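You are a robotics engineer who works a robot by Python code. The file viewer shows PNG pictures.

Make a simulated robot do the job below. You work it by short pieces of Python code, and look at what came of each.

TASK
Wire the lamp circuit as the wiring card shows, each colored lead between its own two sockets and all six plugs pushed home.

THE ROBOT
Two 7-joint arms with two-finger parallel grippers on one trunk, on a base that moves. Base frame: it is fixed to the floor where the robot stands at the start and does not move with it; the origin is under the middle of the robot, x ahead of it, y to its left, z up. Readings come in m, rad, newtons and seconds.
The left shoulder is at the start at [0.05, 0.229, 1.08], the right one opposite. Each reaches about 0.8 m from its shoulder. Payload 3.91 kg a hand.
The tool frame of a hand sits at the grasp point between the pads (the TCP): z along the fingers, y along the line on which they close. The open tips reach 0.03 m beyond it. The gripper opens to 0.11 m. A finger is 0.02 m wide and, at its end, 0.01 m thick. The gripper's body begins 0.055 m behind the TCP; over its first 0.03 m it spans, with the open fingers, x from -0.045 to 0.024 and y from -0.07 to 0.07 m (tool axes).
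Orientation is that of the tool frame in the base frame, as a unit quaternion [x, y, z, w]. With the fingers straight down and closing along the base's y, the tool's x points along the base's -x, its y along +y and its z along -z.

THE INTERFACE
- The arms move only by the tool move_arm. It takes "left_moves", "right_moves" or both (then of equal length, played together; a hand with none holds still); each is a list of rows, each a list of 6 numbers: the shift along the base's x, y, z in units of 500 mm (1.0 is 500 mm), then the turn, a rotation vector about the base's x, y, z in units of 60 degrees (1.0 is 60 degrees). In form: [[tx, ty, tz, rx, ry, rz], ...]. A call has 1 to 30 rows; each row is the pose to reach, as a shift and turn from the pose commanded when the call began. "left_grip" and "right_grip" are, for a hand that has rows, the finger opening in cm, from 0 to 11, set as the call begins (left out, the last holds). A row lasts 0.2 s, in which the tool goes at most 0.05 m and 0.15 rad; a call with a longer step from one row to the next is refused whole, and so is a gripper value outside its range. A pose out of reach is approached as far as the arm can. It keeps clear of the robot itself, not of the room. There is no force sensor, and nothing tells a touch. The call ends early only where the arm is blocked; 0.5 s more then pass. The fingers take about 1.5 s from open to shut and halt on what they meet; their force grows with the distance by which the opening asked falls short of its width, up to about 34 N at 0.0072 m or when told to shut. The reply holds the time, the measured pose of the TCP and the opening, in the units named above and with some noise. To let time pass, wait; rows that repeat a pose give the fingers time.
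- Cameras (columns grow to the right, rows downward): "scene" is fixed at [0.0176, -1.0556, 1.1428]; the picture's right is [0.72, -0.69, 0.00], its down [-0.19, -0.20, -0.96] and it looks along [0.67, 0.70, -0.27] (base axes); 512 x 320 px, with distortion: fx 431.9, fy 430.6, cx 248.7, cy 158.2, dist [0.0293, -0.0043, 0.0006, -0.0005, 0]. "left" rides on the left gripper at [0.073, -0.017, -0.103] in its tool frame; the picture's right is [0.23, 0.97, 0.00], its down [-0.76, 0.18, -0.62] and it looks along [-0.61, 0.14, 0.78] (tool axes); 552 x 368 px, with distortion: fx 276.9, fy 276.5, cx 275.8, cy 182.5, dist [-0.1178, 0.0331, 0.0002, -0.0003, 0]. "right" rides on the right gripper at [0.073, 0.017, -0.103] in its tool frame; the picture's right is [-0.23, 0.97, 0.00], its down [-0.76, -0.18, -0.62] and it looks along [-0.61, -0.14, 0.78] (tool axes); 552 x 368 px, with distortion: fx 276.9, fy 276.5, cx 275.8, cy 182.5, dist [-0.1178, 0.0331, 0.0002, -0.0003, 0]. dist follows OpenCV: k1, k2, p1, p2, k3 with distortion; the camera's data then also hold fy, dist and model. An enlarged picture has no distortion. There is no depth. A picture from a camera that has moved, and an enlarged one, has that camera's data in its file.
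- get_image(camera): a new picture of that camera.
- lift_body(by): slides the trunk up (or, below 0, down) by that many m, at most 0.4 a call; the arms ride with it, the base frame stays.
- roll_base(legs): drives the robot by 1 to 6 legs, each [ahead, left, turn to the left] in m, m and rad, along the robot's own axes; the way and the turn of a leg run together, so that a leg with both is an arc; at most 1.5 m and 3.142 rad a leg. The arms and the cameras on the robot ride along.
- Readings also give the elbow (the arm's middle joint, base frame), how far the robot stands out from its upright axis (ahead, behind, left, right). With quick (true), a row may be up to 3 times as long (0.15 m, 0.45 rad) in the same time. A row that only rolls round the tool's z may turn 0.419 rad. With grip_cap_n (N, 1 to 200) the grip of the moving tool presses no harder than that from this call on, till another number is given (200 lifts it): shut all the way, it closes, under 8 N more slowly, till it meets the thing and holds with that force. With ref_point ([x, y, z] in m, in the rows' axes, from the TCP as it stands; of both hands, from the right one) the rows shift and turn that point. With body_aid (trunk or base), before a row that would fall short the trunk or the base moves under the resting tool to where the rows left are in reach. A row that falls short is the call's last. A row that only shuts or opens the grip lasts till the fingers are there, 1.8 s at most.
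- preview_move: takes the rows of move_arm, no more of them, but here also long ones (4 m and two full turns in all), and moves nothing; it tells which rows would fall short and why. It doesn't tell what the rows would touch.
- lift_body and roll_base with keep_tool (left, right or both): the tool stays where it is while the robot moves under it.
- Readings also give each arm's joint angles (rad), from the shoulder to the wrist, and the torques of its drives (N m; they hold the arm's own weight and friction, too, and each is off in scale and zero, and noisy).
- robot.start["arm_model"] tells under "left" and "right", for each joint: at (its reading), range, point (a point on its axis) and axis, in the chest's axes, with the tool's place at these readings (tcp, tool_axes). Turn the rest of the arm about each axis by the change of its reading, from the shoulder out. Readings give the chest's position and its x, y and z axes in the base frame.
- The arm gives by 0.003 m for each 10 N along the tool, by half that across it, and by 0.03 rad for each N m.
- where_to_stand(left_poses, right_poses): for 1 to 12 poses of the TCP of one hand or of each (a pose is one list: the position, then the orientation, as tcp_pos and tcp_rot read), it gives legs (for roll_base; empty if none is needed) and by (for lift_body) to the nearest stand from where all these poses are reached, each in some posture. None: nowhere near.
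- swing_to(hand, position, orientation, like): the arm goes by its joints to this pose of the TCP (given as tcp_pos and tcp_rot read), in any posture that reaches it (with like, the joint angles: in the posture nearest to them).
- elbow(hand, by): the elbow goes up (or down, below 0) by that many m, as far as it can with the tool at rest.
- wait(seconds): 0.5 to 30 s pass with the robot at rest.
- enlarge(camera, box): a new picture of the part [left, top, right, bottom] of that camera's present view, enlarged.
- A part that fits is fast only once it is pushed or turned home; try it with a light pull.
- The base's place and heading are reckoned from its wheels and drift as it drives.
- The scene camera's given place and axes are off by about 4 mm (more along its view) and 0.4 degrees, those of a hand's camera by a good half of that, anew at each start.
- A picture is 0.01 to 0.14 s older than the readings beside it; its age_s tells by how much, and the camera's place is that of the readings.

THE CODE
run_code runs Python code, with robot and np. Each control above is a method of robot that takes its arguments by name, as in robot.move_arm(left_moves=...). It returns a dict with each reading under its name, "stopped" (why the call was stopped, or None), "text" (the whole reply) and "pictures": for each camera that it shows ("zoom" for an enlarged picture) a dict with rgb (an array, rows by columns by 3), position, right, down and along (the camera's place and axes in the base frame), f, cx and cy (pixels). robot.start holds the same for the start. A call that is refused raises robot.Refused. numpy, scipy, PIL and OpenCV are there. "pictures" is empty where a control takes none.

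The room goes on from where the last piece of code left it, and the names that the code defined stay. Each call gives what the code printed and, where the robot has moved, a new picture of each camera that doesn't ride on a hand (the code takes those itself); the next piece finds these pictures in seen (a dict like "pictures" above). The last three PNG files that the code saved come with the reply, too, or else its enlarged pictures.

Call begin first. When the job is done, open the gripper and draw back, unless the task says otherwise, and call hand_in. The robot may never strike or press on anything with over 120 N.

Request:
begin()

```text
The code runs in /workdir/runs/start0.
clock: 0.0
left_tcp_pos: [0.4812, 0.0204, 1.0506]
left_tcp_rot: [0.0, 1.0, 0.0, 0.0]
left_opening: 0.1101
left_joint angles: [1.82, 0.22, -1.408, 1.332, -1.379, 1.834, -1.983]
left_joint torques: [14.47, -0.51, 5.71, -0.5, 0.09, -0.04, -0.15]
left_elbow: [0.349, 0.2788, 1.1588]
right_tcp_pos: [0.3777, -0.4361, 1.0472]
right_tcp_rot: [0.0, 1.0, 0.001, 0.0]
right_opening: 0.1102
right_joint angles: [-0.136, 2.007, 0.304, 1.766, 2.025, -1.625, 0.304]
right_joint torques: [7.17, 9.25, 5.69, -3.19, -0.06, 0.09, 0.1]
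right_elbow: [0.0867, -0.5079, 1.2121]
trunk travel left (down, up): [-0.3, 0.203]
robot x, y, heading: [0.002, -0.0015, 0.002]
stands out: [0.525, 0.295, 0.342, 0.576]
chest position: [-0.0014, 0.0002, 1.08]
chest axes: [[1.0, 0.0, 0.0], [0.0, 1.0, 0.0], [0.0, 0.0, 1.0]]
at 0 s; pictures: scene
```

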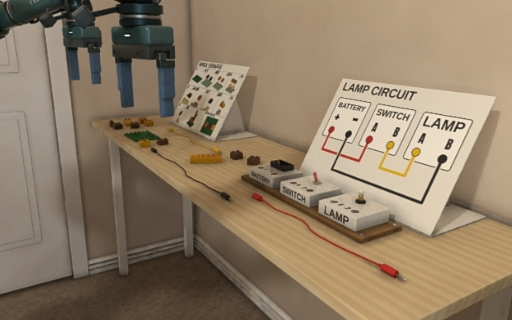

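```python
from PIL import Image
import json
def save(p,name,scale=1):
    im=Image.fromarray(p['rgb'])
    if scale!=1: im=im.resize((int(im.width*scale),int(im.height*scale)),Image.LANCZOS)
    im.save(name)
print(robot.start.keys())
print(robot.start['arm_model'])
for c in ['left','right']:
    r=robot.get_image(camera=c)
    p=r['pictures'][c]
    print({k:v for k,v in p.items() if k!='rgb'})
    save(p,c+'.png',1.5)
r=robot.enlarge(camera='scene',box=[230,60,512,290])
save(r['pictures']['zoom'],'z.png')
print({k:v for k,v in r['pictures']['zoom'].items() if k!='rgb'}, r['pictures']['zoom']['rgb'].shape)
```

```text
dict_keys(['stopped', 'text', 'clock', 'left_tcp_pos', 'left_tcp_rot', 'left_opening', 'left_joint angles', 'left_joint torques', 'left_elbow', 'right_tcp_pos', 'right_tcp_rot', 'right_opening', 'right_joint angles', 'right_joint torques', 'right_elbow', 'trunk travel left (down, up)', 'robot x, y, heading', 'stands out', 'chest position', 'chest axes', 'pictures', 'arm_model'])
{'left': {'at': [1.8202, 0.21921, -1.40848, 1.33221, -1.37829, 1.83469, -1.98234], 'range': [[-1.15192, 2.96706], [-0.40143, 2.56563], [-2.56563, 2.56563], [0.03491, 2.51327], [-2.86234, 2.86234], [-2.00713, 2.00713], [-3.00197, 3.00197]], 'point': [[0.05, 0.1646, 0.0], [0.05, 0.229, 0.0], [0.138, 0.2492, 0.0224], [0.3466, 0.2771, 0.0789], [0.4013, 0.201, 0.1076], [0.4802, 0.0205, 0.1608], [0.4802, 0.0205, 0.1058]], 'axis': [[0.0, -1.0, 0.0], [-0.2469, 0.0, 0.969], [-0.9459, -0.2174, -0.241], [0.2777, -0.1578, -0.9476], [-0.3867, 0.8846, -0.2606], [0.9163, 0.4006, -0.0001], [0.0002, -0.0002, 1.0]], 'slides': [False, False, False, False, False, False, False], 'tcp': [0.4802, 0.0206, -0.0292], 'tool_axes': [[-1.0, -0.0005, 0.0002], [-0.0005, 1.0, 0.0002], [-0.0002, 0.0002, -1.0]]},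 'right': {'at': [-0.13683, 2.00695, 0.30281, 1.76645, 2.02423, -1.6242, 0.30456], 'range': [[-1.15192, 2.96706], [-0.40143, 2.56563], [-2.56563, 2.56563], [0.03491, 2.51327], [-2.86234, 2.86234], [-2.00713, 2.00713], [-3.00197, 3.00197]], 'point': [[0.05, -0.1646, 0.0], [0.05, -0.229, 0.0], [0.0554, -0.3133, 0.0389], [0.0875, -0.5074, 0.1325], [0.1839, -0.496, 0.1464], [0.3782, -0.4348, 0.1573], [0.3782, -0.4348, 0.1023]], 'axis': [[0.0, -1.0, 0.0], [-0.9906, 0.0, 0.1365], [0.0577, -0.9063, 0.4186], [-0.1774, 0.4033, 0.8977], [0.9525, 0.2998, 0.0535], [0.3002, -0.9539, -0.0001], [0.0001, 0.0002, -1.0]], 'slides': [False, False, False, False, False, False, False], 'tcp': [0.3782, -0.4348, -0.0327], 'tool_axes': [[-1.0, -0.0004, -0.0001], [-0.0004, 1.0, 0.0002], [0.0001, 0.0002, -1.0]]}}
{'position': array([0.4075, 0.0037, 1.155 ]), 'right': array([-2.266e-01,  9.739e-01,  5.000e-04]), 'down': array([0.7617, 0.177 , 0.6233]), 'along': array([ 0.607 ,  0.1417, -0.782 ]), 'f': 276.9, 'cx': 275.8, 'cy': 182.5, 'fy': 276.5, 'dist': array([-0.1178,  0.0331,  0.0002, -0.0003,  0.    ]), 'model': 'radial', 'age_s': 0.047}
{'position': array([ 0.3053, -0.4169,  1.1508]), 'right': array([ 2.259e-01,  9.741e-01, -2.000e-04]), 'down': array([ 0.762 , -0.1766,  0.623 ]), 'along': array([ 0.6068, -0.1409, -0.7822]), 'f': 276.9, 'cx': 275.8, 'cy': 182.5, 'fy': 276.5, 'dist': array([-0.1178,  0.0331,  0.0002, -0.0003,  0.    ]), 'model': 'radial', 'age_s': 0.039}
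{'position': array([ 0.0176, -1.0556,  1.1428]), 'right': array([ 0.722 , -0.6919,  0.    ]), 'down': array([-0.1873, -0.1954, -0.9627]), 'along': array([ 0.666 ,  0.6951, -0.2707]), 'f': 600.4, 'cx': 148.3, 'cy': 136.7, 'age_s': 0.032} (320, 512, 3)
at 0 s; pictures: left.png, right.png, z.png
```

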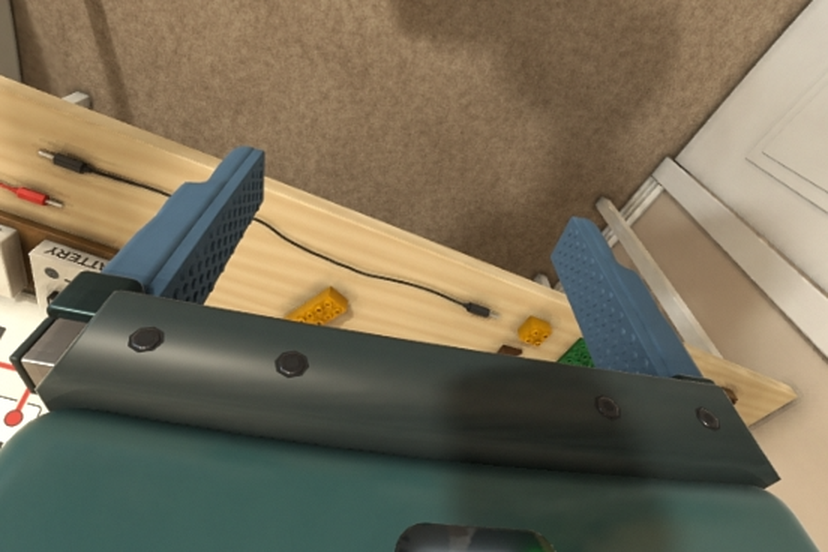

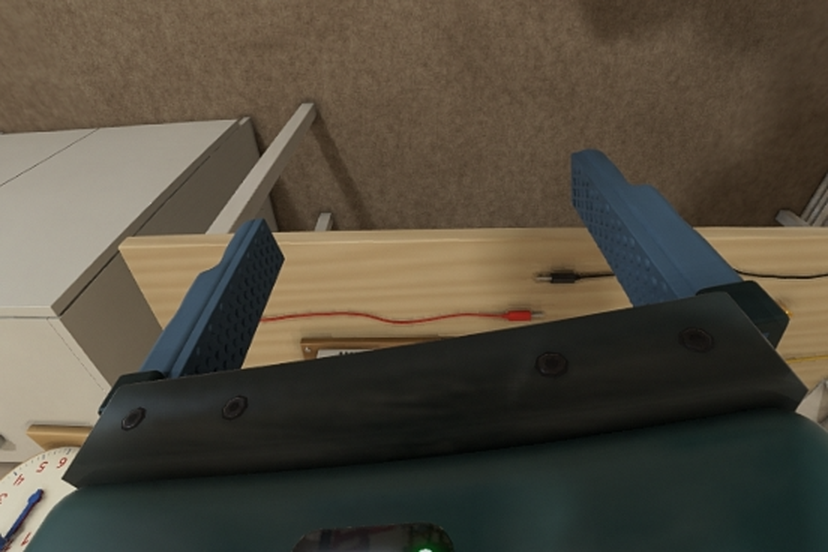

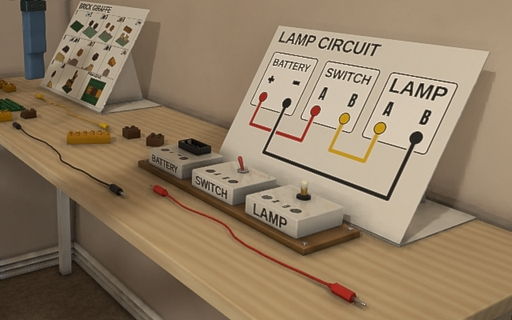

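```python
def zoom(cam,box,name,scale=1):
    r=robot.enlarge(camera=cam,box=box)
    p=r['pictures']['zoom']; save(p,name,scale); return p
z1=zoom('scene',[235,150,405,256],'z1.png',2)
z2=zoom('scene',[90,100,260,206],'z2.png',2)
z3=zoom('scene',[295,70,495,215],'z3.png',2)
```

```text
at 0 s; pictures: z1.png, z2.png, z3.png
```

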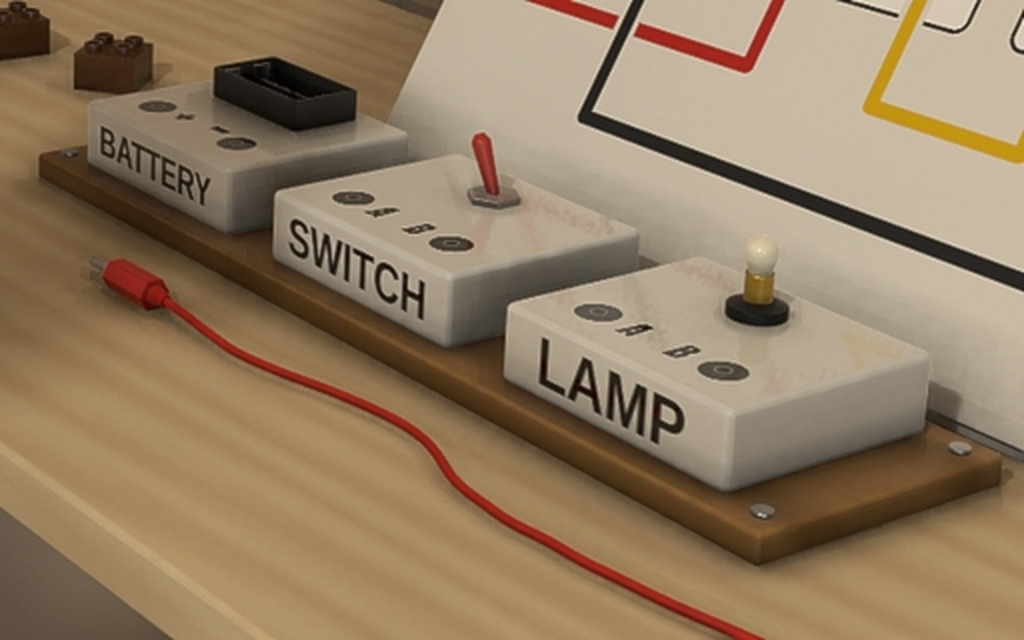

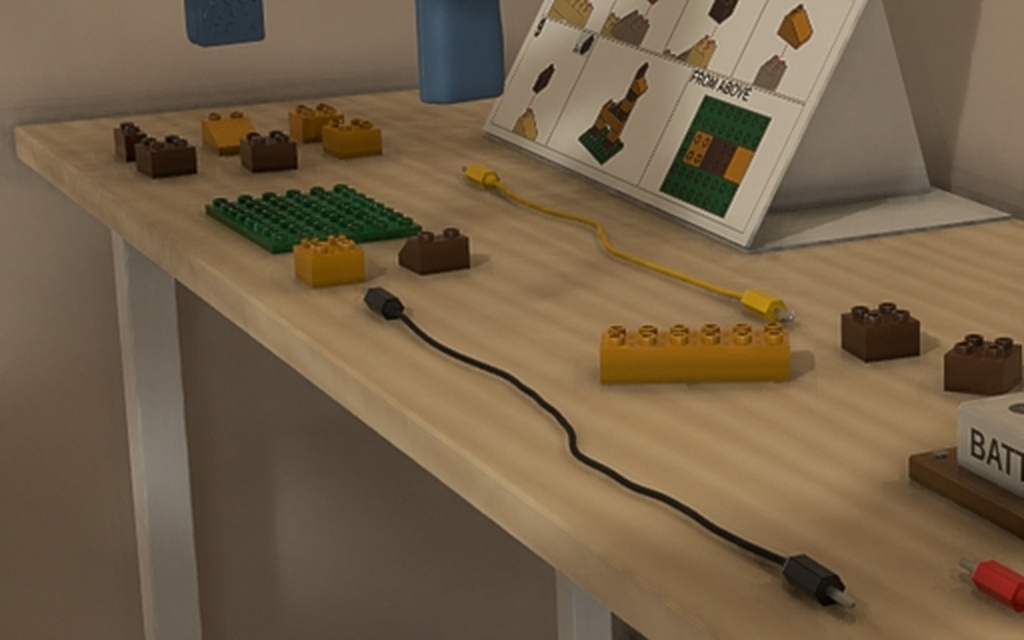

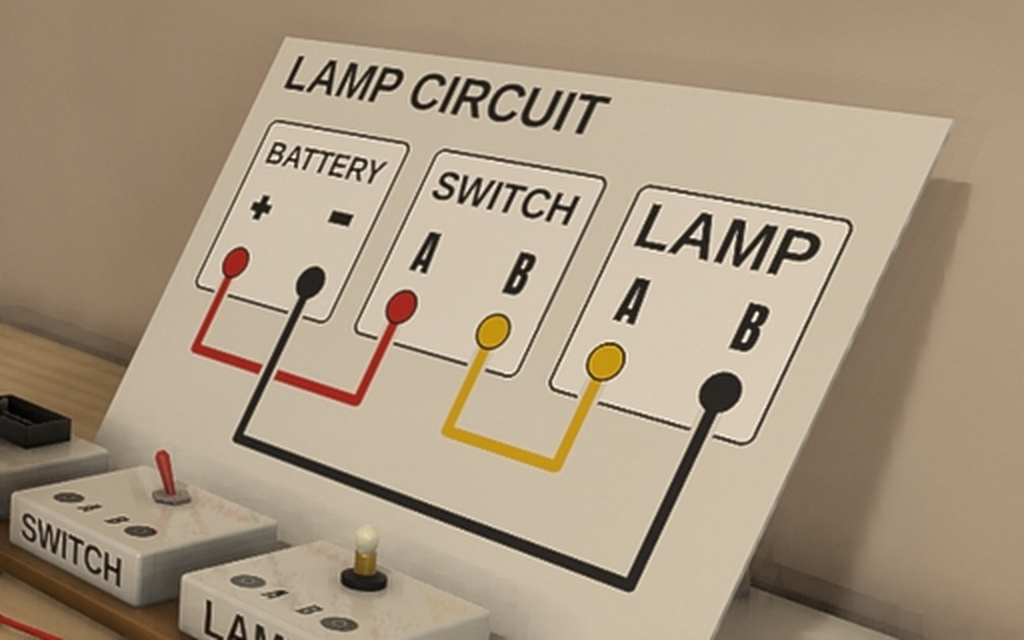

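```python
import cv2
from scipy.spatial.transform import Rotation as R
np.set_printoptions(precision=4,suppress=True,linewidth=150)
def Kd(p):
    K=np.array([[p['f'],0,p['cx']],[0,p.get('fy',p['f']),p['cy']],[0,0,1.]])
    d=np.array(p.get('dist',np.zeros(5)),float)
    return K,d
def Rc(p):
    M=np.array([p['right'],p['down'],p['along']],float).T
    U,_,Vt=np.linalg.svd(M); return U@Vt
def ray(p,uv):
    K,d=Kd(p)
    n=cv2.undistortPointsIter(np.array([[uv]],float),K,d,None,None,(3,50,1e-9))[0,0]
    v=Rc(p)@np.array([n[0],n[1],1.]); return np.array(p['position'],float),v/np.linalg.norm(v)
def onz(p,uv,z):
    o,v=ray(p,uv); return o+v*(z-o[2])/v[2]
def proj(p,X):
    K,d=Kd(p); X=np.atleast_2d(X).astype(float)
    Xc=(X-np.array(p['position']))@Rc(p)
    uv,_=cv2.projectPoints(Xc,np.zeros(3),np.zeros(3),K,d); return uv[:,0].squeeze()
def tri(obs):
    A=np.zeros((3,3));b=np.zeros(3);rs=[]
    for p,uv in obs:
        o,v=ray(p,uv);M=np.eye(3)-np.outer(v,v);A+=M;b+=M@o;rs.append((o,M))
    X=np.linalg.solve(A,b)
    return X,np.array([np.linalg.norm(M@(X-o)) for o,M in rs])
def pic(c): return robot.get_image(camera=c)['pictures'][c]
L0=pic('left');R0=pic('right');S0=pic('scene')
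print('red near',tri([(L0,(32/1.5,196/1.5)),(R0,(518/1.5,315/1.5)),(z1,(135/2,284/2))]))
print('black near',tri([(L0,(70/1.5,163/1.5)),(R0,(563/1.5,276/1.5)),(z2,(812/2,580/2))]))
print('black far',tri([(L0,(478/1.5,310/1.5)),(z2,(383/2,303/2))]))
```

```text
red near (array([ 0.6986, -0.3699,  0.7703]), array([0.004 , 0.0013, 0.0052]))
black near (array([ 0.6465, -0.3123,  0.7707]), array([0.0035, 0.002 , 0.0055]))
black far (array([0.745 , 0.1632, 0.7782]), array([0.0052, 0.0052]))
at 0 s; pictures: none, as the robot has not moved
```

```python
zt=0.765
for n,p,uv,z in [('red near',z1,(135,284),zt+.007),('blk near',z2,(812,580),zt+.007),('blk far',z2,(383,303),zt+.007),('yel near',z2,(762,304),zt+.007),('yel far',z2,(483,177),zt+.007),
  ('long brick L',z2,(602,382),zt),('long brick R',z2,(790,380),zt),('brown1',z2,(880,355),zt),('brown2',z2,(983,388),zt),('ybrick',z2,(330,282),zt),('brown slope',z2,(435,270),zt),
  ('table corner',z2,(15,128),zt),('edge',z2,(620,600),zt),('card2 R',z2,(748,247),zt),('card2 L',z2,(485,135),zt),
  ('board FR',z1,(760,565),zt),('board FL',z1,(40,180),zt),('board BR',z1,(1001,484),zt),
  ('B+',z1,(157,106),zt+.04),('B-',z1,(236,143),zt+.04),('SA',z1,(352,198),zt+.04),('SB',z1,(451,244),zt+.04),('LA',z1,(597,313),zt+.04),('LB',z1,(723,371),zt+.04)]:
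    print(n,onz(p,(uv[0]/2,uv[1]/2),z))
for n,uv,z in [('red far',(389,271),zt+.007),('card R',(432,236),zt),('edge',(372,319),zt)]:
    print(n,onz(S0,uv,z))
for uv in [(120,238),(400,232),(800,228)]: print('edge R0',onz(R0,(uv[0]/1.5,uv[1]/1.5),zt))
for uv in [(0,77),(400,232),(797,392)]: print('edge L0',onz(L0,(uv[0]/1.5,uv[1]/1.5),zt))
```

```text
red near [ 0.706  -0.3668  0.772 ]
blk near [ 0.6545 -0.3087  0.772 ]
blk far [0.7673 0.1921 0.772 ]
yel near [0.9202 0.0425 0.772 ]
yel far [1.0032 0.4435 0.772 ]
long brick L [ 0.7761 -0.0021  0.765 ]
long brick R [ 0.8484 -0.0663  0.765 ]
brown1 [ 0.9138 -0.0633  0.765 ]
brown2 [ 0.9102 -0.1457  0.765 ]
ybrick [0.7854 0.2802 0.765 ]
brown slope [0.8467 0.2624 0.765 ]
table corner [0.8647 0.8768 0.765 ]
edge [ 0.5962 -0.2585  0.765 ]
card2 R [1.0212 0.178  0.765 ]
card2 L [1.1108 0.6016 0.765 ]
board FR [ 0.6864 -0.6652  0.765 ]
board FL [ 0.7812 -0.23    0.765 ]
board BR [ 0.7965 -0.6889  0.765 ]
B+ [ 0.8082 -0.2777  0.805 ]
B- [ 0.7941 -0.3389  0.805 ]
SA [ 0.7748 -0.42    0.805 ]
SB [ 0.761  -0.4809  0.805 ]
LA [ 0.7421 -0.5611  0.805 ]
LB [ 0.7289 -0.6211  0.805 ]
red far [ 0.6224 -0.7567  0.772 ]
card R [ 0.8159 -0.7421  0.765 ]
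edge [ 0.4999 -0.7991  0.765 ]
edge R0 [ 0.4745 -0.8097  0.765 ]
edge R0 [ 0.5439 -0.4878  0.765 ]
edge R0 [ 0.6403 -0.0237  0.765 ]
edge L0 [ 0.5673 -0.3581  0.765 ]
edge L0 [0.6557 0.046  0.765 ]
edge L0 [0.8171 0.7934 0.765 ]
at 0 s; pictures: none, as the robot has not moved
```

```python
from scipy.optimize import least_squares
AM=robot.start['arm_model']
last=dict(robot.start)
ez=np.array([0,0,1.])
def upd(r):
    global last
    last=r
    if r.get('stopped'): print('STOPPED',r['stopped'])
    return r
def meas(h,r=None):
    r=r or last
    return np.array(r[h+'_tcp_pos'],float),R.from_quat(r[h+'_tcp_rot'])
cmd={h:meas(h) for h in ['left','right']}
def sync():
    for h in cmd: cmd[h]=meas(h)
def FK(h,q,full=False):
    m=AM[h]; Rm=np.eye(3); t=np.zeros(3); pts=[]
    for i in range(7):
        p=np.array(m['point'][i]); a=np.array(m['axis'][i]); a=a/np.linalg.norm(a)
        pts.append(Rm@p+t)
        Ri=R.from_rotvec(a*(q[i]-m['at'][i])).as_matrix()
        t=t+Rm@(p-Ri@p); Rm=Rm@Ri
    P=Rm@np.array(m['tcp'])+t; O=Rm@np.array(m['tool_axes']).T
    return (P,O,pts) if full else (P,O)
def chest(r=None):
    r=r or last
    return np.array(r['chest position'],float),np.array(r['chest axes'],float).T
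def rows_between(P0,R0_,P1,R1_,n):
    rv=(R1_*R0_.inv()).as_rotvec()
    return [(P0+(P1-P0)*k/n, R.from_rotvec(rv*k/n)*R0_) for k in range(1,n+1)]
def to_rows(h,poses):
    P0,Q0=cmd[h]
    return [list(map(float,np.r_[(P-P0)/0.5,(Q*Q0.inv()).as_rotvec()/(np.pi/3)])) for P,Q in poses]
def play(paths,grips=None,**kw):
    n=len(next(iter(paths.values()))); r=None
    for s in range(0,n,30):
        a={h+'_moves':to_rows(h,p[s:s+30]) for h,p in paths.items()}
        if grips and s==0:
            for h,g in grips.items(): a[h+'_grip']=g
        r=upd(robot.move_arm(**a,**kw))
        bad=False
        for h,p in paths.items():
            cmd[h]=p[s:s+30][-1]
            P,Q=meas(h); e=np.linalg.norm(P-cmd[h][0]); ea=(Q*cmd[h][1].inv()).magnitude()
            if e>0.006 or ea>0.04: print('OFF',h,P-cmd[h][0],ea); bad=True
        if r.get('stopped') or bad:
            print(r['text'][:600]); break
    return r
def go(step=0.03,astep=0.1,grips=None,kw={},**t):
    n=1
    for h,(P,Q) in t.items():
        n=max(n,int(np.ceil(np.linalg.norm(np.array(P)-cmd[h][0])/step)),int(np.ceil((Q*cmd[h][1].inv()).magnitude()/astep)))
    return play({h:rows_between(*cmd[h],np.array(P,float),Q,n) for h,(P,Q) in t.items()},grips,**kw)
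def ori(z,x):
    z=np.array(z,float);z/=np.linalg.norm(z);x=np.array(x,float);x=x-z*(x@z);x/=np.linalg.norm(x)
    return R.from_matrix(np.array([x,np.cross(z,x),z]).T)
def st():
    for h in ['left','right']:
        print(h,np.array(last[h+'_tcp_pos']),'open',last[h+'_opening'],'q',np.array(last[h+'_joint angles']),'elbow',np.array(last[h+'_elbow']))
    print('base',last['robot x, y, heading'],'chest',last['chest position'],'out',last['stands out'],'t',last['clock'])
P,Q=cmd['left']
go(left=(np.array([0.48,0.15,1.05]),R.from_rotvec([0,0,np.pi/2])*Q))
go(left=(np.array([0.48,0.15,1.05]),R.from_rotvec([0,0,np.pi])*Q))
st()
L1=pic('left');save(L1,'l.png',1.5)
print(last['text'])
```

```text
left [0.4791 0.1499 1.0502] open 0.1101 q [ 2.035  0.581 -1.728  1.543 -1.183  1.684  0.955] elbow [0.2939 0.3818 1.1986]
right [ 0.3777 -0.4361  1.0472] open 0.1102 q [-0.138  2.007  0.302  1.766  2.025 -1.623  0.305] elbow [ 0.0895 -0.5083  1.21  ]
base [0.002, -0.0015, 0.002] chest [-0.0011, -0.0001, 1.0796] out [0.58, 0.295, 0.449, 0.576] t 7.3
clock: 7.3
left_tcp_pos: [0.4791, 0.1499, 1.0502]
left_tcp_rot: [1.0, 0.0, -0.002, 0.001]
left_opening: 0.1101
left_joint angles: [2.035, 0.581, -1.728, 1.543, -1.183, 1.684, 0.955]
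left_joint torques: [14.06, -2.44, 5.62, -1.84, 0.11, -0.12, -0.22]
left_elbow: [0.2939, 0.3818, 1.1986]
right_tcp_pos: [0.3777, -0.4361, 1.0472]
right_tcp_rot: [0.0, 1.0, 0.001, 0.0]
right_opening: 0.1102
right_joint angles: [-0.138, 2.007, 0.302, 1.766, 2.025, -1.623, 0.305]
right_joint torques: [6.99, 9.65, 5.5, -3.2, -0.07, 0.1, 0.1]
right_elbow: [0.0895, -0.5083, 1.21]
left joints allow a turn about the tool's z of: [4.014, -2.269]
trunk travel left (down, up): [-0.3, 0.203]
robot x, y, heading: [0.002, -0.0015, 0.002]
stands out: [0.58, 0.295, 0.449, 0.576]
chest position: [-0.0011, -0.0001, 1.0796]
chest axes: [[1.0, 0.0, 0.0], [0.0, 1.0, 0.0], [0.0, 0.0, 1.0]]
at 7 s; pictures: scene, l.png
```

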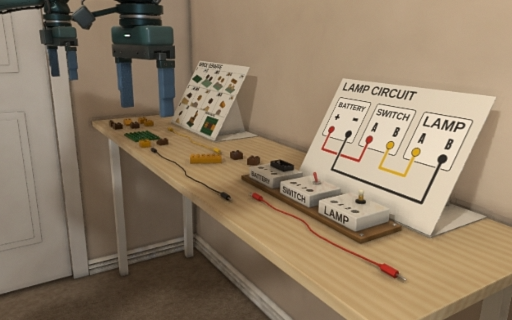

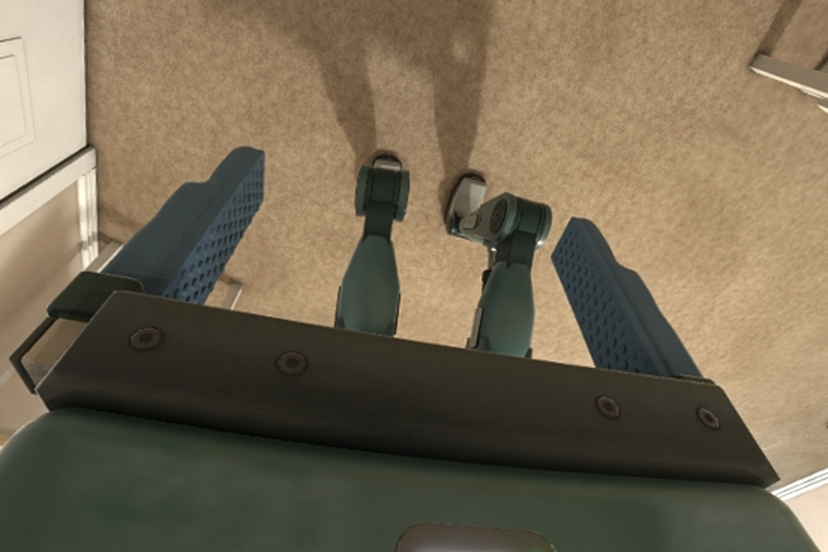

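```python
for n,uv,z in [('footL',(388,155),0.02),('footR',(468,175),0.02),('kneeL',(383,168),0.3),('kneeL',(383,168),0.45),('kneeR',(520,195),0.3),('kneeR',(520,195),0.45),('tleg',(755,62),0)]:
    print(n,onz(L1,(uv[0]/1.5,uv[1]/1.5),z))
print('leg',onz(R0,(310/1.5,105/1.5),0),onz(R0,(325/1.5,215/1.5),0),onz(L0,(603/1.5,203/1.5),0),onz(S0,(124,274),0),onz(S0,(189,257),0))
th=np.radians(12.06)
U=np.array([np.cos(th),-np.sin(th),0]);V=np.array([np.sin(th),np.cos(th),0])
def W(u,v,z): return u*U+v*V+z*ez
def T(P): P=np.array(P); return np.array([P@U,P@V,P[2]])
print(T(onz(R0,(310/1.5,105/1.5),0)),T(onz(L0,(603/1.5,203/1.5),0)))
def IK(h,P,O,q0,wq=0.02):
    rg=np.array(AM[h]['range']); q0=np.clip(q0,rg[:,0]+.02,rg[:,1]-.02)
    def f(q):
        p,o=FK(h,q); return np.r_[(p-P)*10,R.from_matrix(o@O.T).as_rotvec()*2,wq*(q-q0)]
    s=least_squares(f,q0,bounds=(rg[:,0]+.01,rg[:,1]-.01)); r=f(s.x)
    return s.x,np.linalg.norm(r[:3])/10,np.linalg.norm(r[3:6])/2
ph=np.radians(28)
X=np.array([1.,0,0]);Y=np.array([0,1.,0])
for h,s in [('left',1),('right',-1)]:
    q0=np.array([1.5,0.5,-1.4,1.5,-1.2,1.2,0.5])
    for n,P,O in [('pick',[0.42,0.2*s,-0.28],ori(-ez*np.cos(ph)+s*Y*np.sin(ph),-s*Y)),('pickY',[0.54,0.2*s,-0.28],ori(-ez*np.cos(ph)+s*Y*np.sin(ph),-s*Y)),
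                  ('ins',[0.48,0.05*s,-0.245],ori(X*np.cos(ph)-ez*np.sin(ph),ez)),('ins',[0.48,0.15*s,-0.245],ori(X*np.cos(ph)-ez*np.sin(ph),ez))]:
        q,e,ea=IK(h,np.array(P),O.as_matrix(),q0); print(h,n,q,round(e,4),round(ea,3),FK(h,q,True)[2][3])
```

```text
footL [0.0774 0.135  0.02  ]
footR [ 0.0697 -0.1071  0.02  ]
kneeL [0.1631 0.1485 0.3   ]
kneeL [0.2319 0.1522 0.45  ]
kneeR [ 0.17   -0.1709  0.3   ]
kneeR [ 0.2377 -0.111   0.45  ]
tleg [ 0.5755 -0.7705  0.    ]
leg [ 0.5597 -0.7666  0.    ] [ 0.8991 -0.8466  0.    ] [0.8832 0.7389 0.    ] [0.9016 0.7651 0.    ] [1.2365 0.6802 0.    ]
[ 0.7075 -0.6328  0.    ] [0.7093 0.9071 0.    ]
left pick [ 1.6467  0.5232 -2.0311  1.8274 -1.7416  1.6188 -0.2477] 0.0 0.0 [0.3274 0.3683 0.0122]
left pickY [ 1.6023  0.334  -2.0111  1.2606 -1.7029  1.5636 -0.6226] 0.0 0.0 [0.349  0.3135 0.0009]
left ins [ 1.6224  0.289  -2.1766  2.0391 -2.8523  1.5012  2.1555] 0.0001 0.001 [0.352  0.3015 0.0042]
left ins [ 1.9272  0.3514 -2.5556  2.1805 -2.8523  1.3121  2.4267] 0.0048 0.054 [0.3322 0.3253 0.0873]
right pick [ 1.6467  0.5229 -2.0311  1.8276 -1.7417  1.6188 -0.2474] 0.0 0.0 [ 0.3273 -0.3683  0.0123]
right pickY [ 1.6022  0.3337 -2.011   1.2607 -1.703   1.5636 -0.6223] 0.0 0.0 [ 0.3489 -0.3135  0.0009]
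right ins [ 1.6224  0.2883 -2.177   2.0389 -2.8523  1.5012  2.1561] 0.0001 0.001 [ 0.352  -0.3014  0.0043]
right ins [ 1.9269  0.3509 -2.5556  2.1803 -2.8523  1.3123  2.4269] 0.0048 0.054 [ 0.3321 -0.3252  0.0873]
at 7 s; pictures: none, as the robot has not moved
```

```python
rng=np.random.default_rng(0)
def allIK(h,P,O,n=25):
    rg=np.array(AM[h]['range']); out=[]
    for i in range(n):
        q0=rg[:,0]+(rg[:,1]-rg[:,0])*rng.random(7)
        q,e,ea=IK(h,np.array(P),O.as_matrix(),q0,0.002)
        if e<1e-3 and ea<1e-2:
            out.append((np.min(np.minimum(q-rg[:,0],rg[:,1]-q)),q,FK(h,q,True)[2][3]))
    out.sort(key=lambda a:-a[0]); return out
h='left'
for n,P,O in [('ins camup',[0.50,0.05,-0.245],ori(X*np.cos(ph)-ez*np.sin(ph),ez)),('ins camup',[0.50,0.2,-0.245],ori(X*np.cos(ph)-ez*np.sin(ph),ez)),('pick',[0.42,0.2,-0.28],ori(-ez*np.cos(ph)+Y*np.sin(ph),-Y))]:
    print(n,P)
    for m,q,e in allIK(h,P,O)[:12]: print('  ',round(m,2),q.round(2),e.round(2))
```

```text
ins camup [0.5, 0.05, -0.245]
   0.54 [ 0.35  0.17 -0.79  1.98 -0.41 -1.35 -2.32] [ 0.17  0.27 -0.29]
   0.36 [ 0.18 -0.04 -0.6   1.98 -0.51 -1.22 -2.58] [ 0.12  0.21 -0.3 ]
   0.18 [ 0.07 -0.22 -0.47  1.98  2.57  1.11  0.36] [ 0.09  0.15 -0.3 ]
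   0.01 [-0.01 -0.39 -0.36  1.98 -0.6  -1.   -2.96] [ 0.07  0.1  -0.28]
   0.01 [ 1.97 -0.05 -2.56  1.98  0.5  -1.24 -0.54] [0.34 0.2  0.1 ]
   0.01 [ 1.97 -0.05 -2.56  1.98 -2.64  1.24  2.6 ] [0.34 0.2  0.1 ]
   0.01 [-0.01 -0.39 -0.36  1.98  2.54  1.    0.18] [ 0.07  0.1  -0.28]
   0.01 [-0.01 -0.39 -0.36  1.98  2.54  1.    0.18] [ 0.07  0.1  -0.28]
   0.01 [ 1.62  0.3  -2.16  1.98 -2.85  1.44  2.12] [0.35 0.3  0.  ]
   0.01 [ 1.62  0.3  -2.16  1.98 -2.85  1.44  2.12] [0.35 0.3  0.  ]
ins camup [0.5, 0.2, -0.245]
   0.2 [ 1.74  0.77 -2.37  2.16  0.04 -1.19 -1.05] [0.28 0.44 0.02]
   0.01 [ 0.02 -0.39  0.13  2.16 -0.09 -1.06  2.78] [ 0.08  0.11 -0.29]
   0.01 [ 1.88  0.64 -2.56  2.16  0.05 -1.18 -0.86] [0.3  0.4  0.06]
   0.01 [ 0.02 -0.39  0.13  2.16 -0.09 -1.06  2.78] [ 0.08  0.11 -0.29]
   0.01 [ 0.02 -0.39  0.13  2.16 -0.09 -1.06  2.78] [ 0.08  0.11 -0.29]
pick [0.42, 0.2, -0.28]
   0.09 [ 1.79  0.45 -2.21  1.83  1.51 -1.47  2.91] [0.33 0.35 0.05]
   0.09 [ 1.81  0.43 -2.24  1.83  1.53 -1.45  2.91] [0.33 0.35 0.05]
   0.01 [ 1.2   0.59 -1.47  1.83  1.07 -2.    2.76] [ 0.3   0.39 -0.1 ]
   0.01 [ 1.2   0.59 -1.47  1.83  1.07 -2.    2.76] [ 0.3   0.39 -0.1 ]
   0.01 [ 2.02  0.21 -2.56  1.83 -1.37  1.13 -0.25] [0.33 0.28 0.12]
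   0.01 [ 2.02  0.21 -2.56  1.83 -1.37  1.13 -0.25] [0.33 0.28 0.12]
   0.01 [ 1.2   0.59 -1.47  1.83  1.07 -2.    2.76] [ 0.3   0.39 -0.1 ]
at 7 s; pictures: none, as the robot has not moved
```

```python
def IKm(h,P,O,q0):
    rg=np.array(AM[h]['range'])
    def f(q):
        p,o=FK(h,q); m=np.minimum(q-rg[:,0],rg[:,1]-q)
        return np.r_[(p-P)*50,R.from_matrix(o@O.T).as_rotvec()*10,0.3*np.maximum(0,0.6-m),0.003*(q-q0)]
    s=least_squares(f,q0,bounds=(rg[:,0]+.005,rg[:,1]-.005)); r=f(s.x); q=s.x
    return q,np.linalg.norm(r[:3])/50,np.min(np.minimum(q-rg[:,0],rg[:,1]-q))
q0=np.array([1.5,0.4,-1.8,1.8,-2.4,1.3,1.8])
for dz in [0,0.12]:
  for phd in [28,38]:
    for az in [0,-20]:
      for y in [0.03,0.15]:
        a=np.radians(az);p_=np.radians(phd);d=np.array([np.cos(a),np.sin(a),0])
        q,e,m=IKm('left',np.array([0.52,y,-0.245+dz]),ori(d*np.cos(p_)-ez*np.sin(p_),ez).as_matrix(),q0)
        print(dz,phd,az,y,q.round(2),round(e,4),round(m,2),FK('left',q,True)[2][3].round(2))
```

```text
0 28 0 0.03 [ 1.7   0.18 -2.24  1.87 -2.76  1.36  2.2 ] 0.0001 0.1 [0.36 0.27 0.03]
0 28 0 0.15 [ 1.93  0.35 -2.56  2.05 -2.86  1.18  2.4 ] 0.0032 0.01 [0.33 0.33 0.09]
0 28 -20 0.03 [ 1.95  0.1  -2.5   1.93 -2.86  0.97  2.35] 0.0061 0.01 [0.34 0.25 0.1 ]
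0 28 -20 0.15 [ 0.15  0.26 -0.25  2.05 -2.85  1.03  0.04] 0.0001 0.01 [ 0.11  0.3  -0.29]
0 38 0 0.03 [ 1.68  0.25 -2.11  1.85 -2.58  1.27  2.01] 0.0 0.28 [0.35 0.29 0.02]
0 38 0 0.15 [ 1.59  0.7  -2.04  2.04 -2.77  1.18  1.8 ] 0.0001 0.1 [ 0.3   0.41 -0.  ]
0 38 -20 0.03 [ 1.57  0.47 -1.99  1.92 -2.75  0.99  1.64] 0.0001 0.12 [ 0.33  0.35 -0.01]
0 38 -20 0.15 [ 0.77  0.84 -1.05  2.04 -2.71  1.    0.84] 0.0001 0.16 [ 0.21  0.45 -0.15]
0.12 28 0 0.03 [ 1.96  0.27 -2.08  2.   -2.5   1.35  2.02] 0.0 0.37 [0.33 0.3  0.1 ]
0.12 28 0 0.15 [ 1.86  0.75 -2.03  2.19 -2.68  1.27  1.79] 0.0001 0.18 [0.28 0.43 0.06]
0.12 28 -20 0.03 [ 1.83  0.52 -1.98  2.07 -2.69  1.04  1.71] 0.0001 0.17 [0.32 0.37 0.06]
0.12 28 -20 0.15 [ 0.97  0.91 -1.01  2.19 -2.63  1.07  0.9 ] 0.0001 0.24 [ 0.22  0.46 -0.11]
0.12 38 0 0.03 [ 1.94  0.32 -1.98  1.94 -2.29  1.29  1.84] 0.0 0.57 [0.33 0.31 0.1 ]
0.12 38 0 0.15 [ 1.92  0.74 -1.99  2.13 -2.41  1.2   1.65] 0.0 0.38 [0.28 0.42 0.07]
0.12 38 -20 0.03 [ 1.91  0.49 -1.98  2.01 -2.37  0.98  1.55] 0.0 0.49 [0.32 0.36 0.09]
0.12 38 -20 0.15 [ 1.7   0.95 -1.75  2.13 -2.35  0.93  1.14] 0.0 0.38 [0.25 0.47 0.02]
at 7 s; pictures: none, as the robot has not moved
```

```python
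Pl=np.array([0.42,0.22,1.08]);Ol=ori(-ez,-Y)
go(left=(Pl,Ol))
ql=np.array(last['left_joint angles']);print(ql)
Pr=np.array([0.42,-0.22,1.08]);Or=ori(-ez,Y)
r=upd(robot.swing_to(hand='right',position=list(Pr),orientation=list(map(float,Or.as_quat())),like=list(map(float,ql))))
cmd['right']=(Pr,Or)
st();print(meas('right')[1].as_quat(),Or.as_quat())
save(pic('right'),'r.png',1.5)
```

```text
[ 2.054  0.845 -1.578  1.775 -1.176  1.85  -0.583]
left [0.4193 0.2203 1.0804] open 0.1101 q [ 2.054  0.845 -1.578  1.775 -1.176  1.85  -0.583] elbow [0.2464 0.4485 1.1808]
right [ 0.4197 -0.2209  1.08  ] open 0.1102 q [ 2.004  0.846 -1.515  1.772 -1.196  1.878 -0.578] elbow [ 0.2479 -0.449   1.1768]
base [0.002, -0.0015, 0.002] chest [0.001, -0.0004, 1.0798] out [0.49, 0.295, 0.51, 0.511] t 16.6
[ 0.7071  0.7071  0.     -0.001 ] [0.7071 0.7071 0.     0.    ]
at 17 s; pictures: scene, r.png
```

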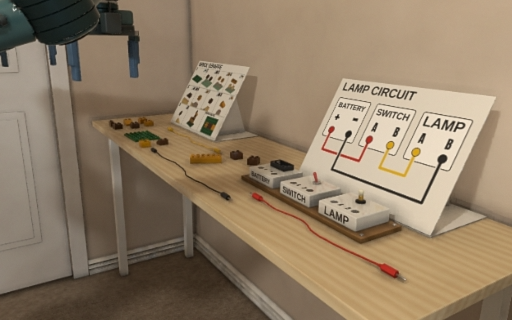

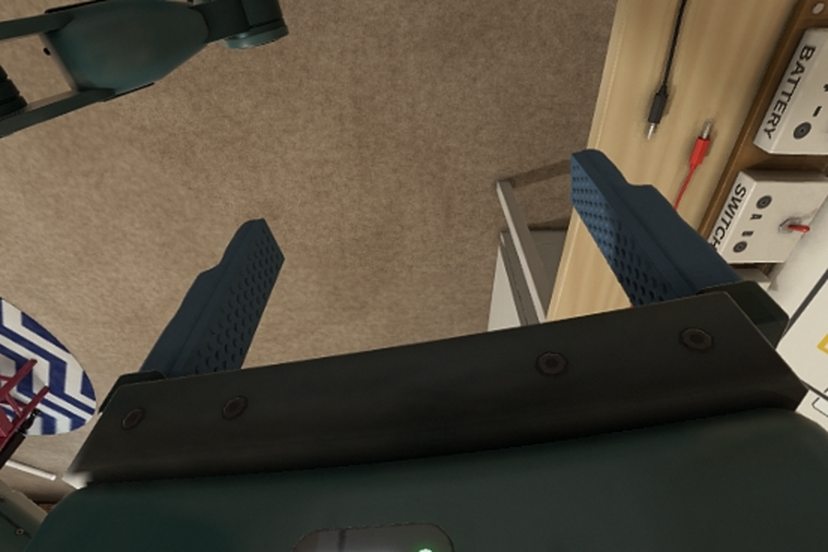

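```python
c0=onz(R0,(245/1.5,118/1.5),0);print('cab floor corner',T(c0))
o,v=ray(R0,(60/1.5,315/1.5)); k=((c0[:2]-o[:2])@v[:2])/(v[:2]@v[:2]); print('cab top',T(o+k*v))
def base(): return np.array(last['robot x, y, heading'],float)
def drive(u,v):
    b=base(); tgt=W(u,v,0)[:2]; legs=[]
    dh=-th-b[2]
    if abs(dh)>0.01: legs.append([0,0,float(dh)]); hd=-th
    else: hd=b[2]
    d=tgt-b[:2]; c,s=np.cos(hd),np.sin(hd)
    legs.append([float(c*d[0]+s*d[1]),float(-s*d[0]+c*d[1]),0])
    r=upd(robot.roll_base(legs=legs)); sync(); st(); print('base uv',T(np.r_[base()[:2],0]))
drive(0.31,-0.38)
print(last['text'])
save(pic('right'),'r.png',1.5);save(pic('left'),'l.png',1.5)
```

```text
cab floor corner [ 0.7351 -0.8229  0.    ]
cab top [ 0.7383 -0.8206  0.7858]
left [ 0.6746 -0.3071  1.0803] open 0.1101 q [ 2.054  0.845 -1.578  1.775 -1.176  1.852 -0.583] elbow [ 0.5545 -0.0503  1.1799]
right [ 0.5854 -0.7383  1.0802] open 0.1102 q [ 2.004  0.845 -1.515  1.77  -1.196  1.878 -0.579] elbow [ 0.3719 -0.9298  1.1729]
base [0.219, -0.4379, -0.206] chest [0.2184, -0.4368, 1.0782] out [0.49, 0.295, 0.51, 0.511] t 21.4
base uv [ 0.3057 -0.3825  0.    ]
clock: 21.4
left_tcp_pos: [0.6746, -0.3071, 1.0803]
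left_tcp_rot: [-0.633, 0.774, 0.001, 0.001]
left_opening: 0.1101
left_joint angles: [2.054, 0.845, -1.578, 1.775, -1.176, 1.852, -0.583]
left_joint torques: [11.3, -3.06, 5.51, -1.53, 0.03, -0.11, -0.19]
left_elbow: [0.5545, -0.0503, 1.1799]
right_tcp_pos: [0.5854, -0.7383, 1.0802]
right_tcp_rot: [0.776, 0.631, 0.0, -0.001]
right_opening: 0.1102
right_joint angles: [2.004, 0.845, -1.515, 1.77, -1.196, 1.878, -0.579]
right_joint torques: [11.51, -2.52, 5.53, -2.5, -0.09, 0.1, 0.13]
right_elbow: [0.3719, -0.9298, 1.1729]
trunk travel left (down, up): [-0.299, 0.204]
robot x, y, heading: [0.219, -0.4379, -0.206]
stands out: [0.49, 0.295, 0.51, 0.511]
chest position: [0.2184, -0.4368, 1.0782]
chest axes: [[0.979, -0.204, 0.0003], [0.204, 0.979, -0.0003], [-0.0002, 0.0004, 1.0]]
at 21 s; pictures: scene, r.png, l.png
```

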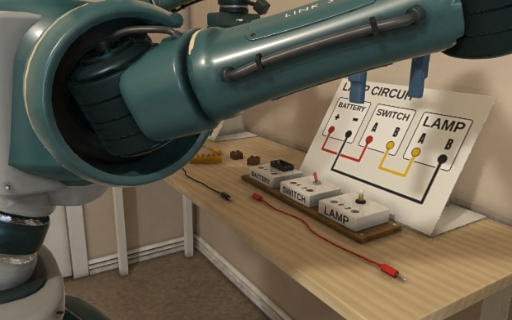

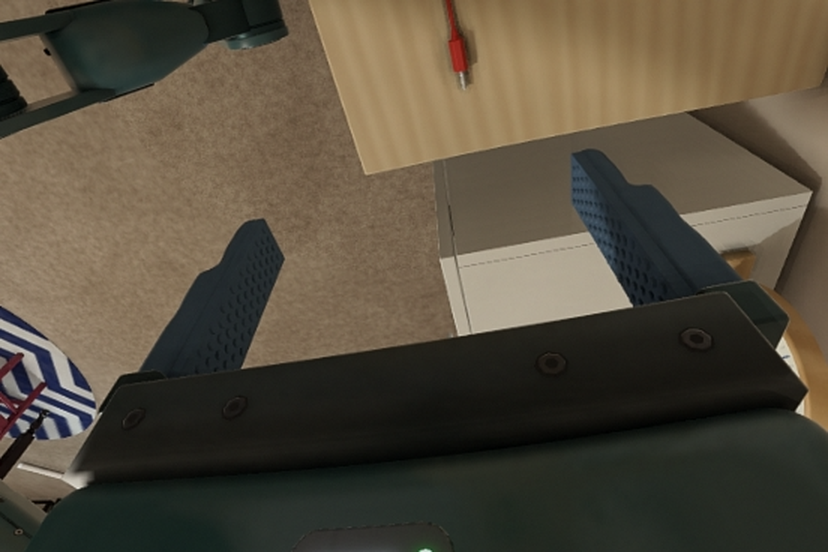

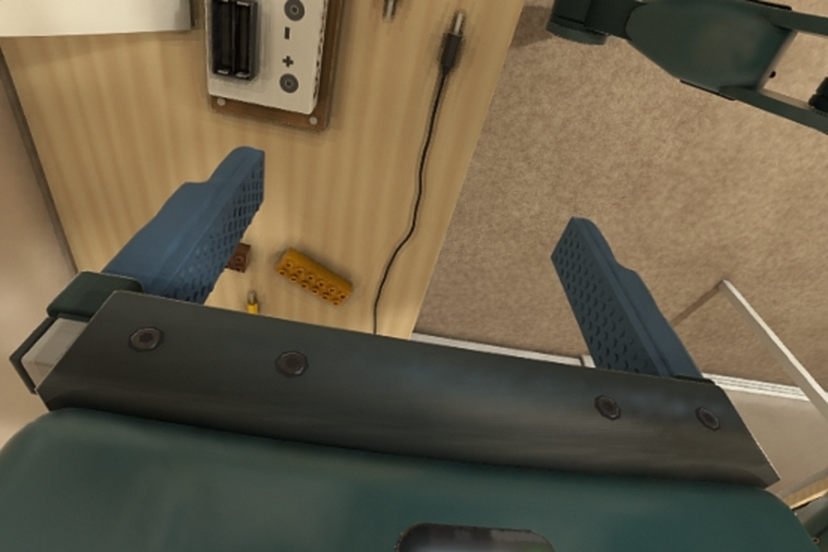

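```python
r=upd(robot.lift_body(by=-0.08)); sync(); st()
PH=np.radians(33)
def Oins(az=0,ph=None):
    ph=PH if ph is None else ph
    a=np.radians(az); d=U*np.cos(a)+V*np.sin(a)
    return ori(d*np.cos(ph)-ez*np.sin(ph),ez)
def Opick(a,ph=None):
    ph=PH if ph is None else ph
    a=np.array([a[0],a[1],0.]);a/=np.linalg.norm(a)
    return ori(-ez*np.cos(ph)+a*np.sin(ph),-a)
def prev(**t):
    a={}
    for h,(P,Q) in t.items(): a[h+'_moves']=to_rows(h,rows_between(*cmd[h],np.array(P),Q,15))
    print(robot.preview_move(**a)['text'])
prev(left=(W(0.79,-0.25,0.93),Oins()))
prev(right=(W(0.79,-0.48,0.93),Oins()))
```

```text
left [ 0.6747 -0.3091  1.0029] open 0.1101 q [ 2.054  0.845 -1.574  1.773 -1.176  1.854 -0.583] elbow [ 0.5507 -0.0502  1.098 ]
right [ 0.5856 -0.7391  1.001 ] open 0.1102 q [ 2.007  0.845 -1.515  1.77  -1.194  1.878 -0.579] elbow [ 0.3725 -0.9254  1.0945]
base [0.2191, -0.4382, -0.206] chest [0.2184, -0.439, 0.9983] out [0.49, 0.295, 0.509, 0.511] t 22.9
every row is in reach
every row is in reach
at 23 s; pictures: scene
```

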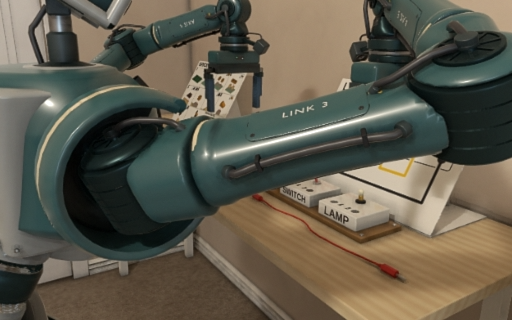

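```python
go(left=(W(0.79,-0.25,0.93),Oins()));st()
A1=pic('left');save(A1,'l.png',2)
```

```text
left [ 0.7192 -0.408   0.9272] open 0.1101 q [ 1.796  0.763 -1.689  2.274 -2.421  1.461  1.595] elbow [ 0.5831 -0.0732  1.0525]
right [ 0.5858 -0.7391  1.0008] open 0.1102 q [ 2.004  0.846 -1.517  1.773 -1.196  1.874 -0.578] elbow [ 0.3711 -0.9266  1.0919]
base [0.2191, -0.4382, -0.206] chest [0.2194, -0.4382, 0.9999] out [0.515, 0.295, 0.49, 0.511] t 26.9
at 27 s; pictures: scene, l.png
```

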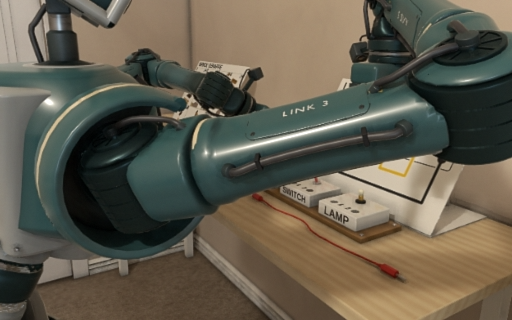

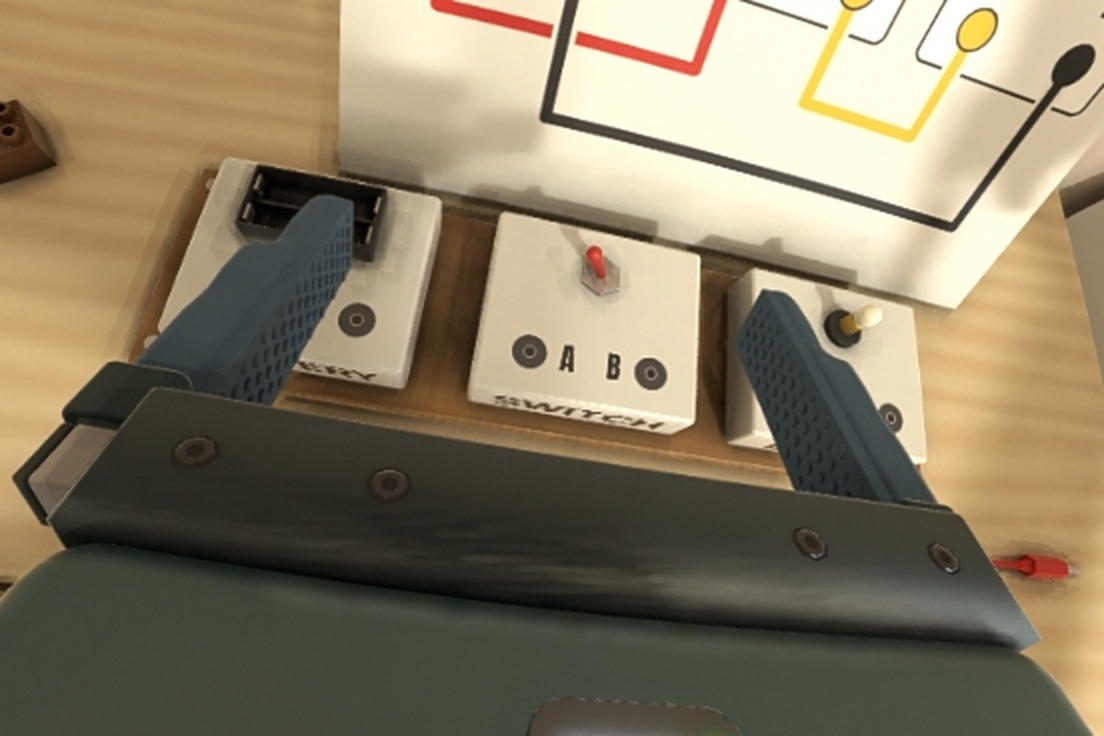

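```python
za=zoom('left',[240,145,350,215],'z1.png',2)
zb=zoom('left',[480,262,552,310],'z2.png',1.5)
print({k:v for k,v in za.items() if k!='rgb'},za['rgb'].shape)
go(right=(W(0.767,-0.585,0.90),Opick(-V)));st()
B1=pic('right');save(B1,'r.png',2)
```

```text
{'position': array([ 0.6778, -0.3811,  1.0457]), 'right': array([-0.0803, -0.9771,  0.1966]), 'down': array([-0.9539,  0.0181, -0.2996]), 'along': array([ 0.2892, -0.2116, -0.9336]), 'f': 1377.8, 'cx': 178.8, 'cy': 198.6, 'age_s': 0.033} (372, 552, 3)
left [ 0.7193 -0.4081  0.9269] open 0.1101 q [ 1.799  0.764 -1.686  2.274 -2.416  1.459  1.59 ] elbow [ 0.5807 -0.0755  1.05  ]
right [ 0.6283 -0.7332  0.898 ] open 0.1102 q [ 2.066  0.457 -2.037  1.695 -1.415  1.822 -0.49 ] elbow [ 0.4446 -0.8438  1.126 ]
base [0.2191, -0.4382, -0.206] chest [0.219, -0.4379, 0.9987] out [0.53, 0.295, 0.491, 0.419] t 28.6
at 29 s; pictures: scene, z1.png, z2.png, r.png
```

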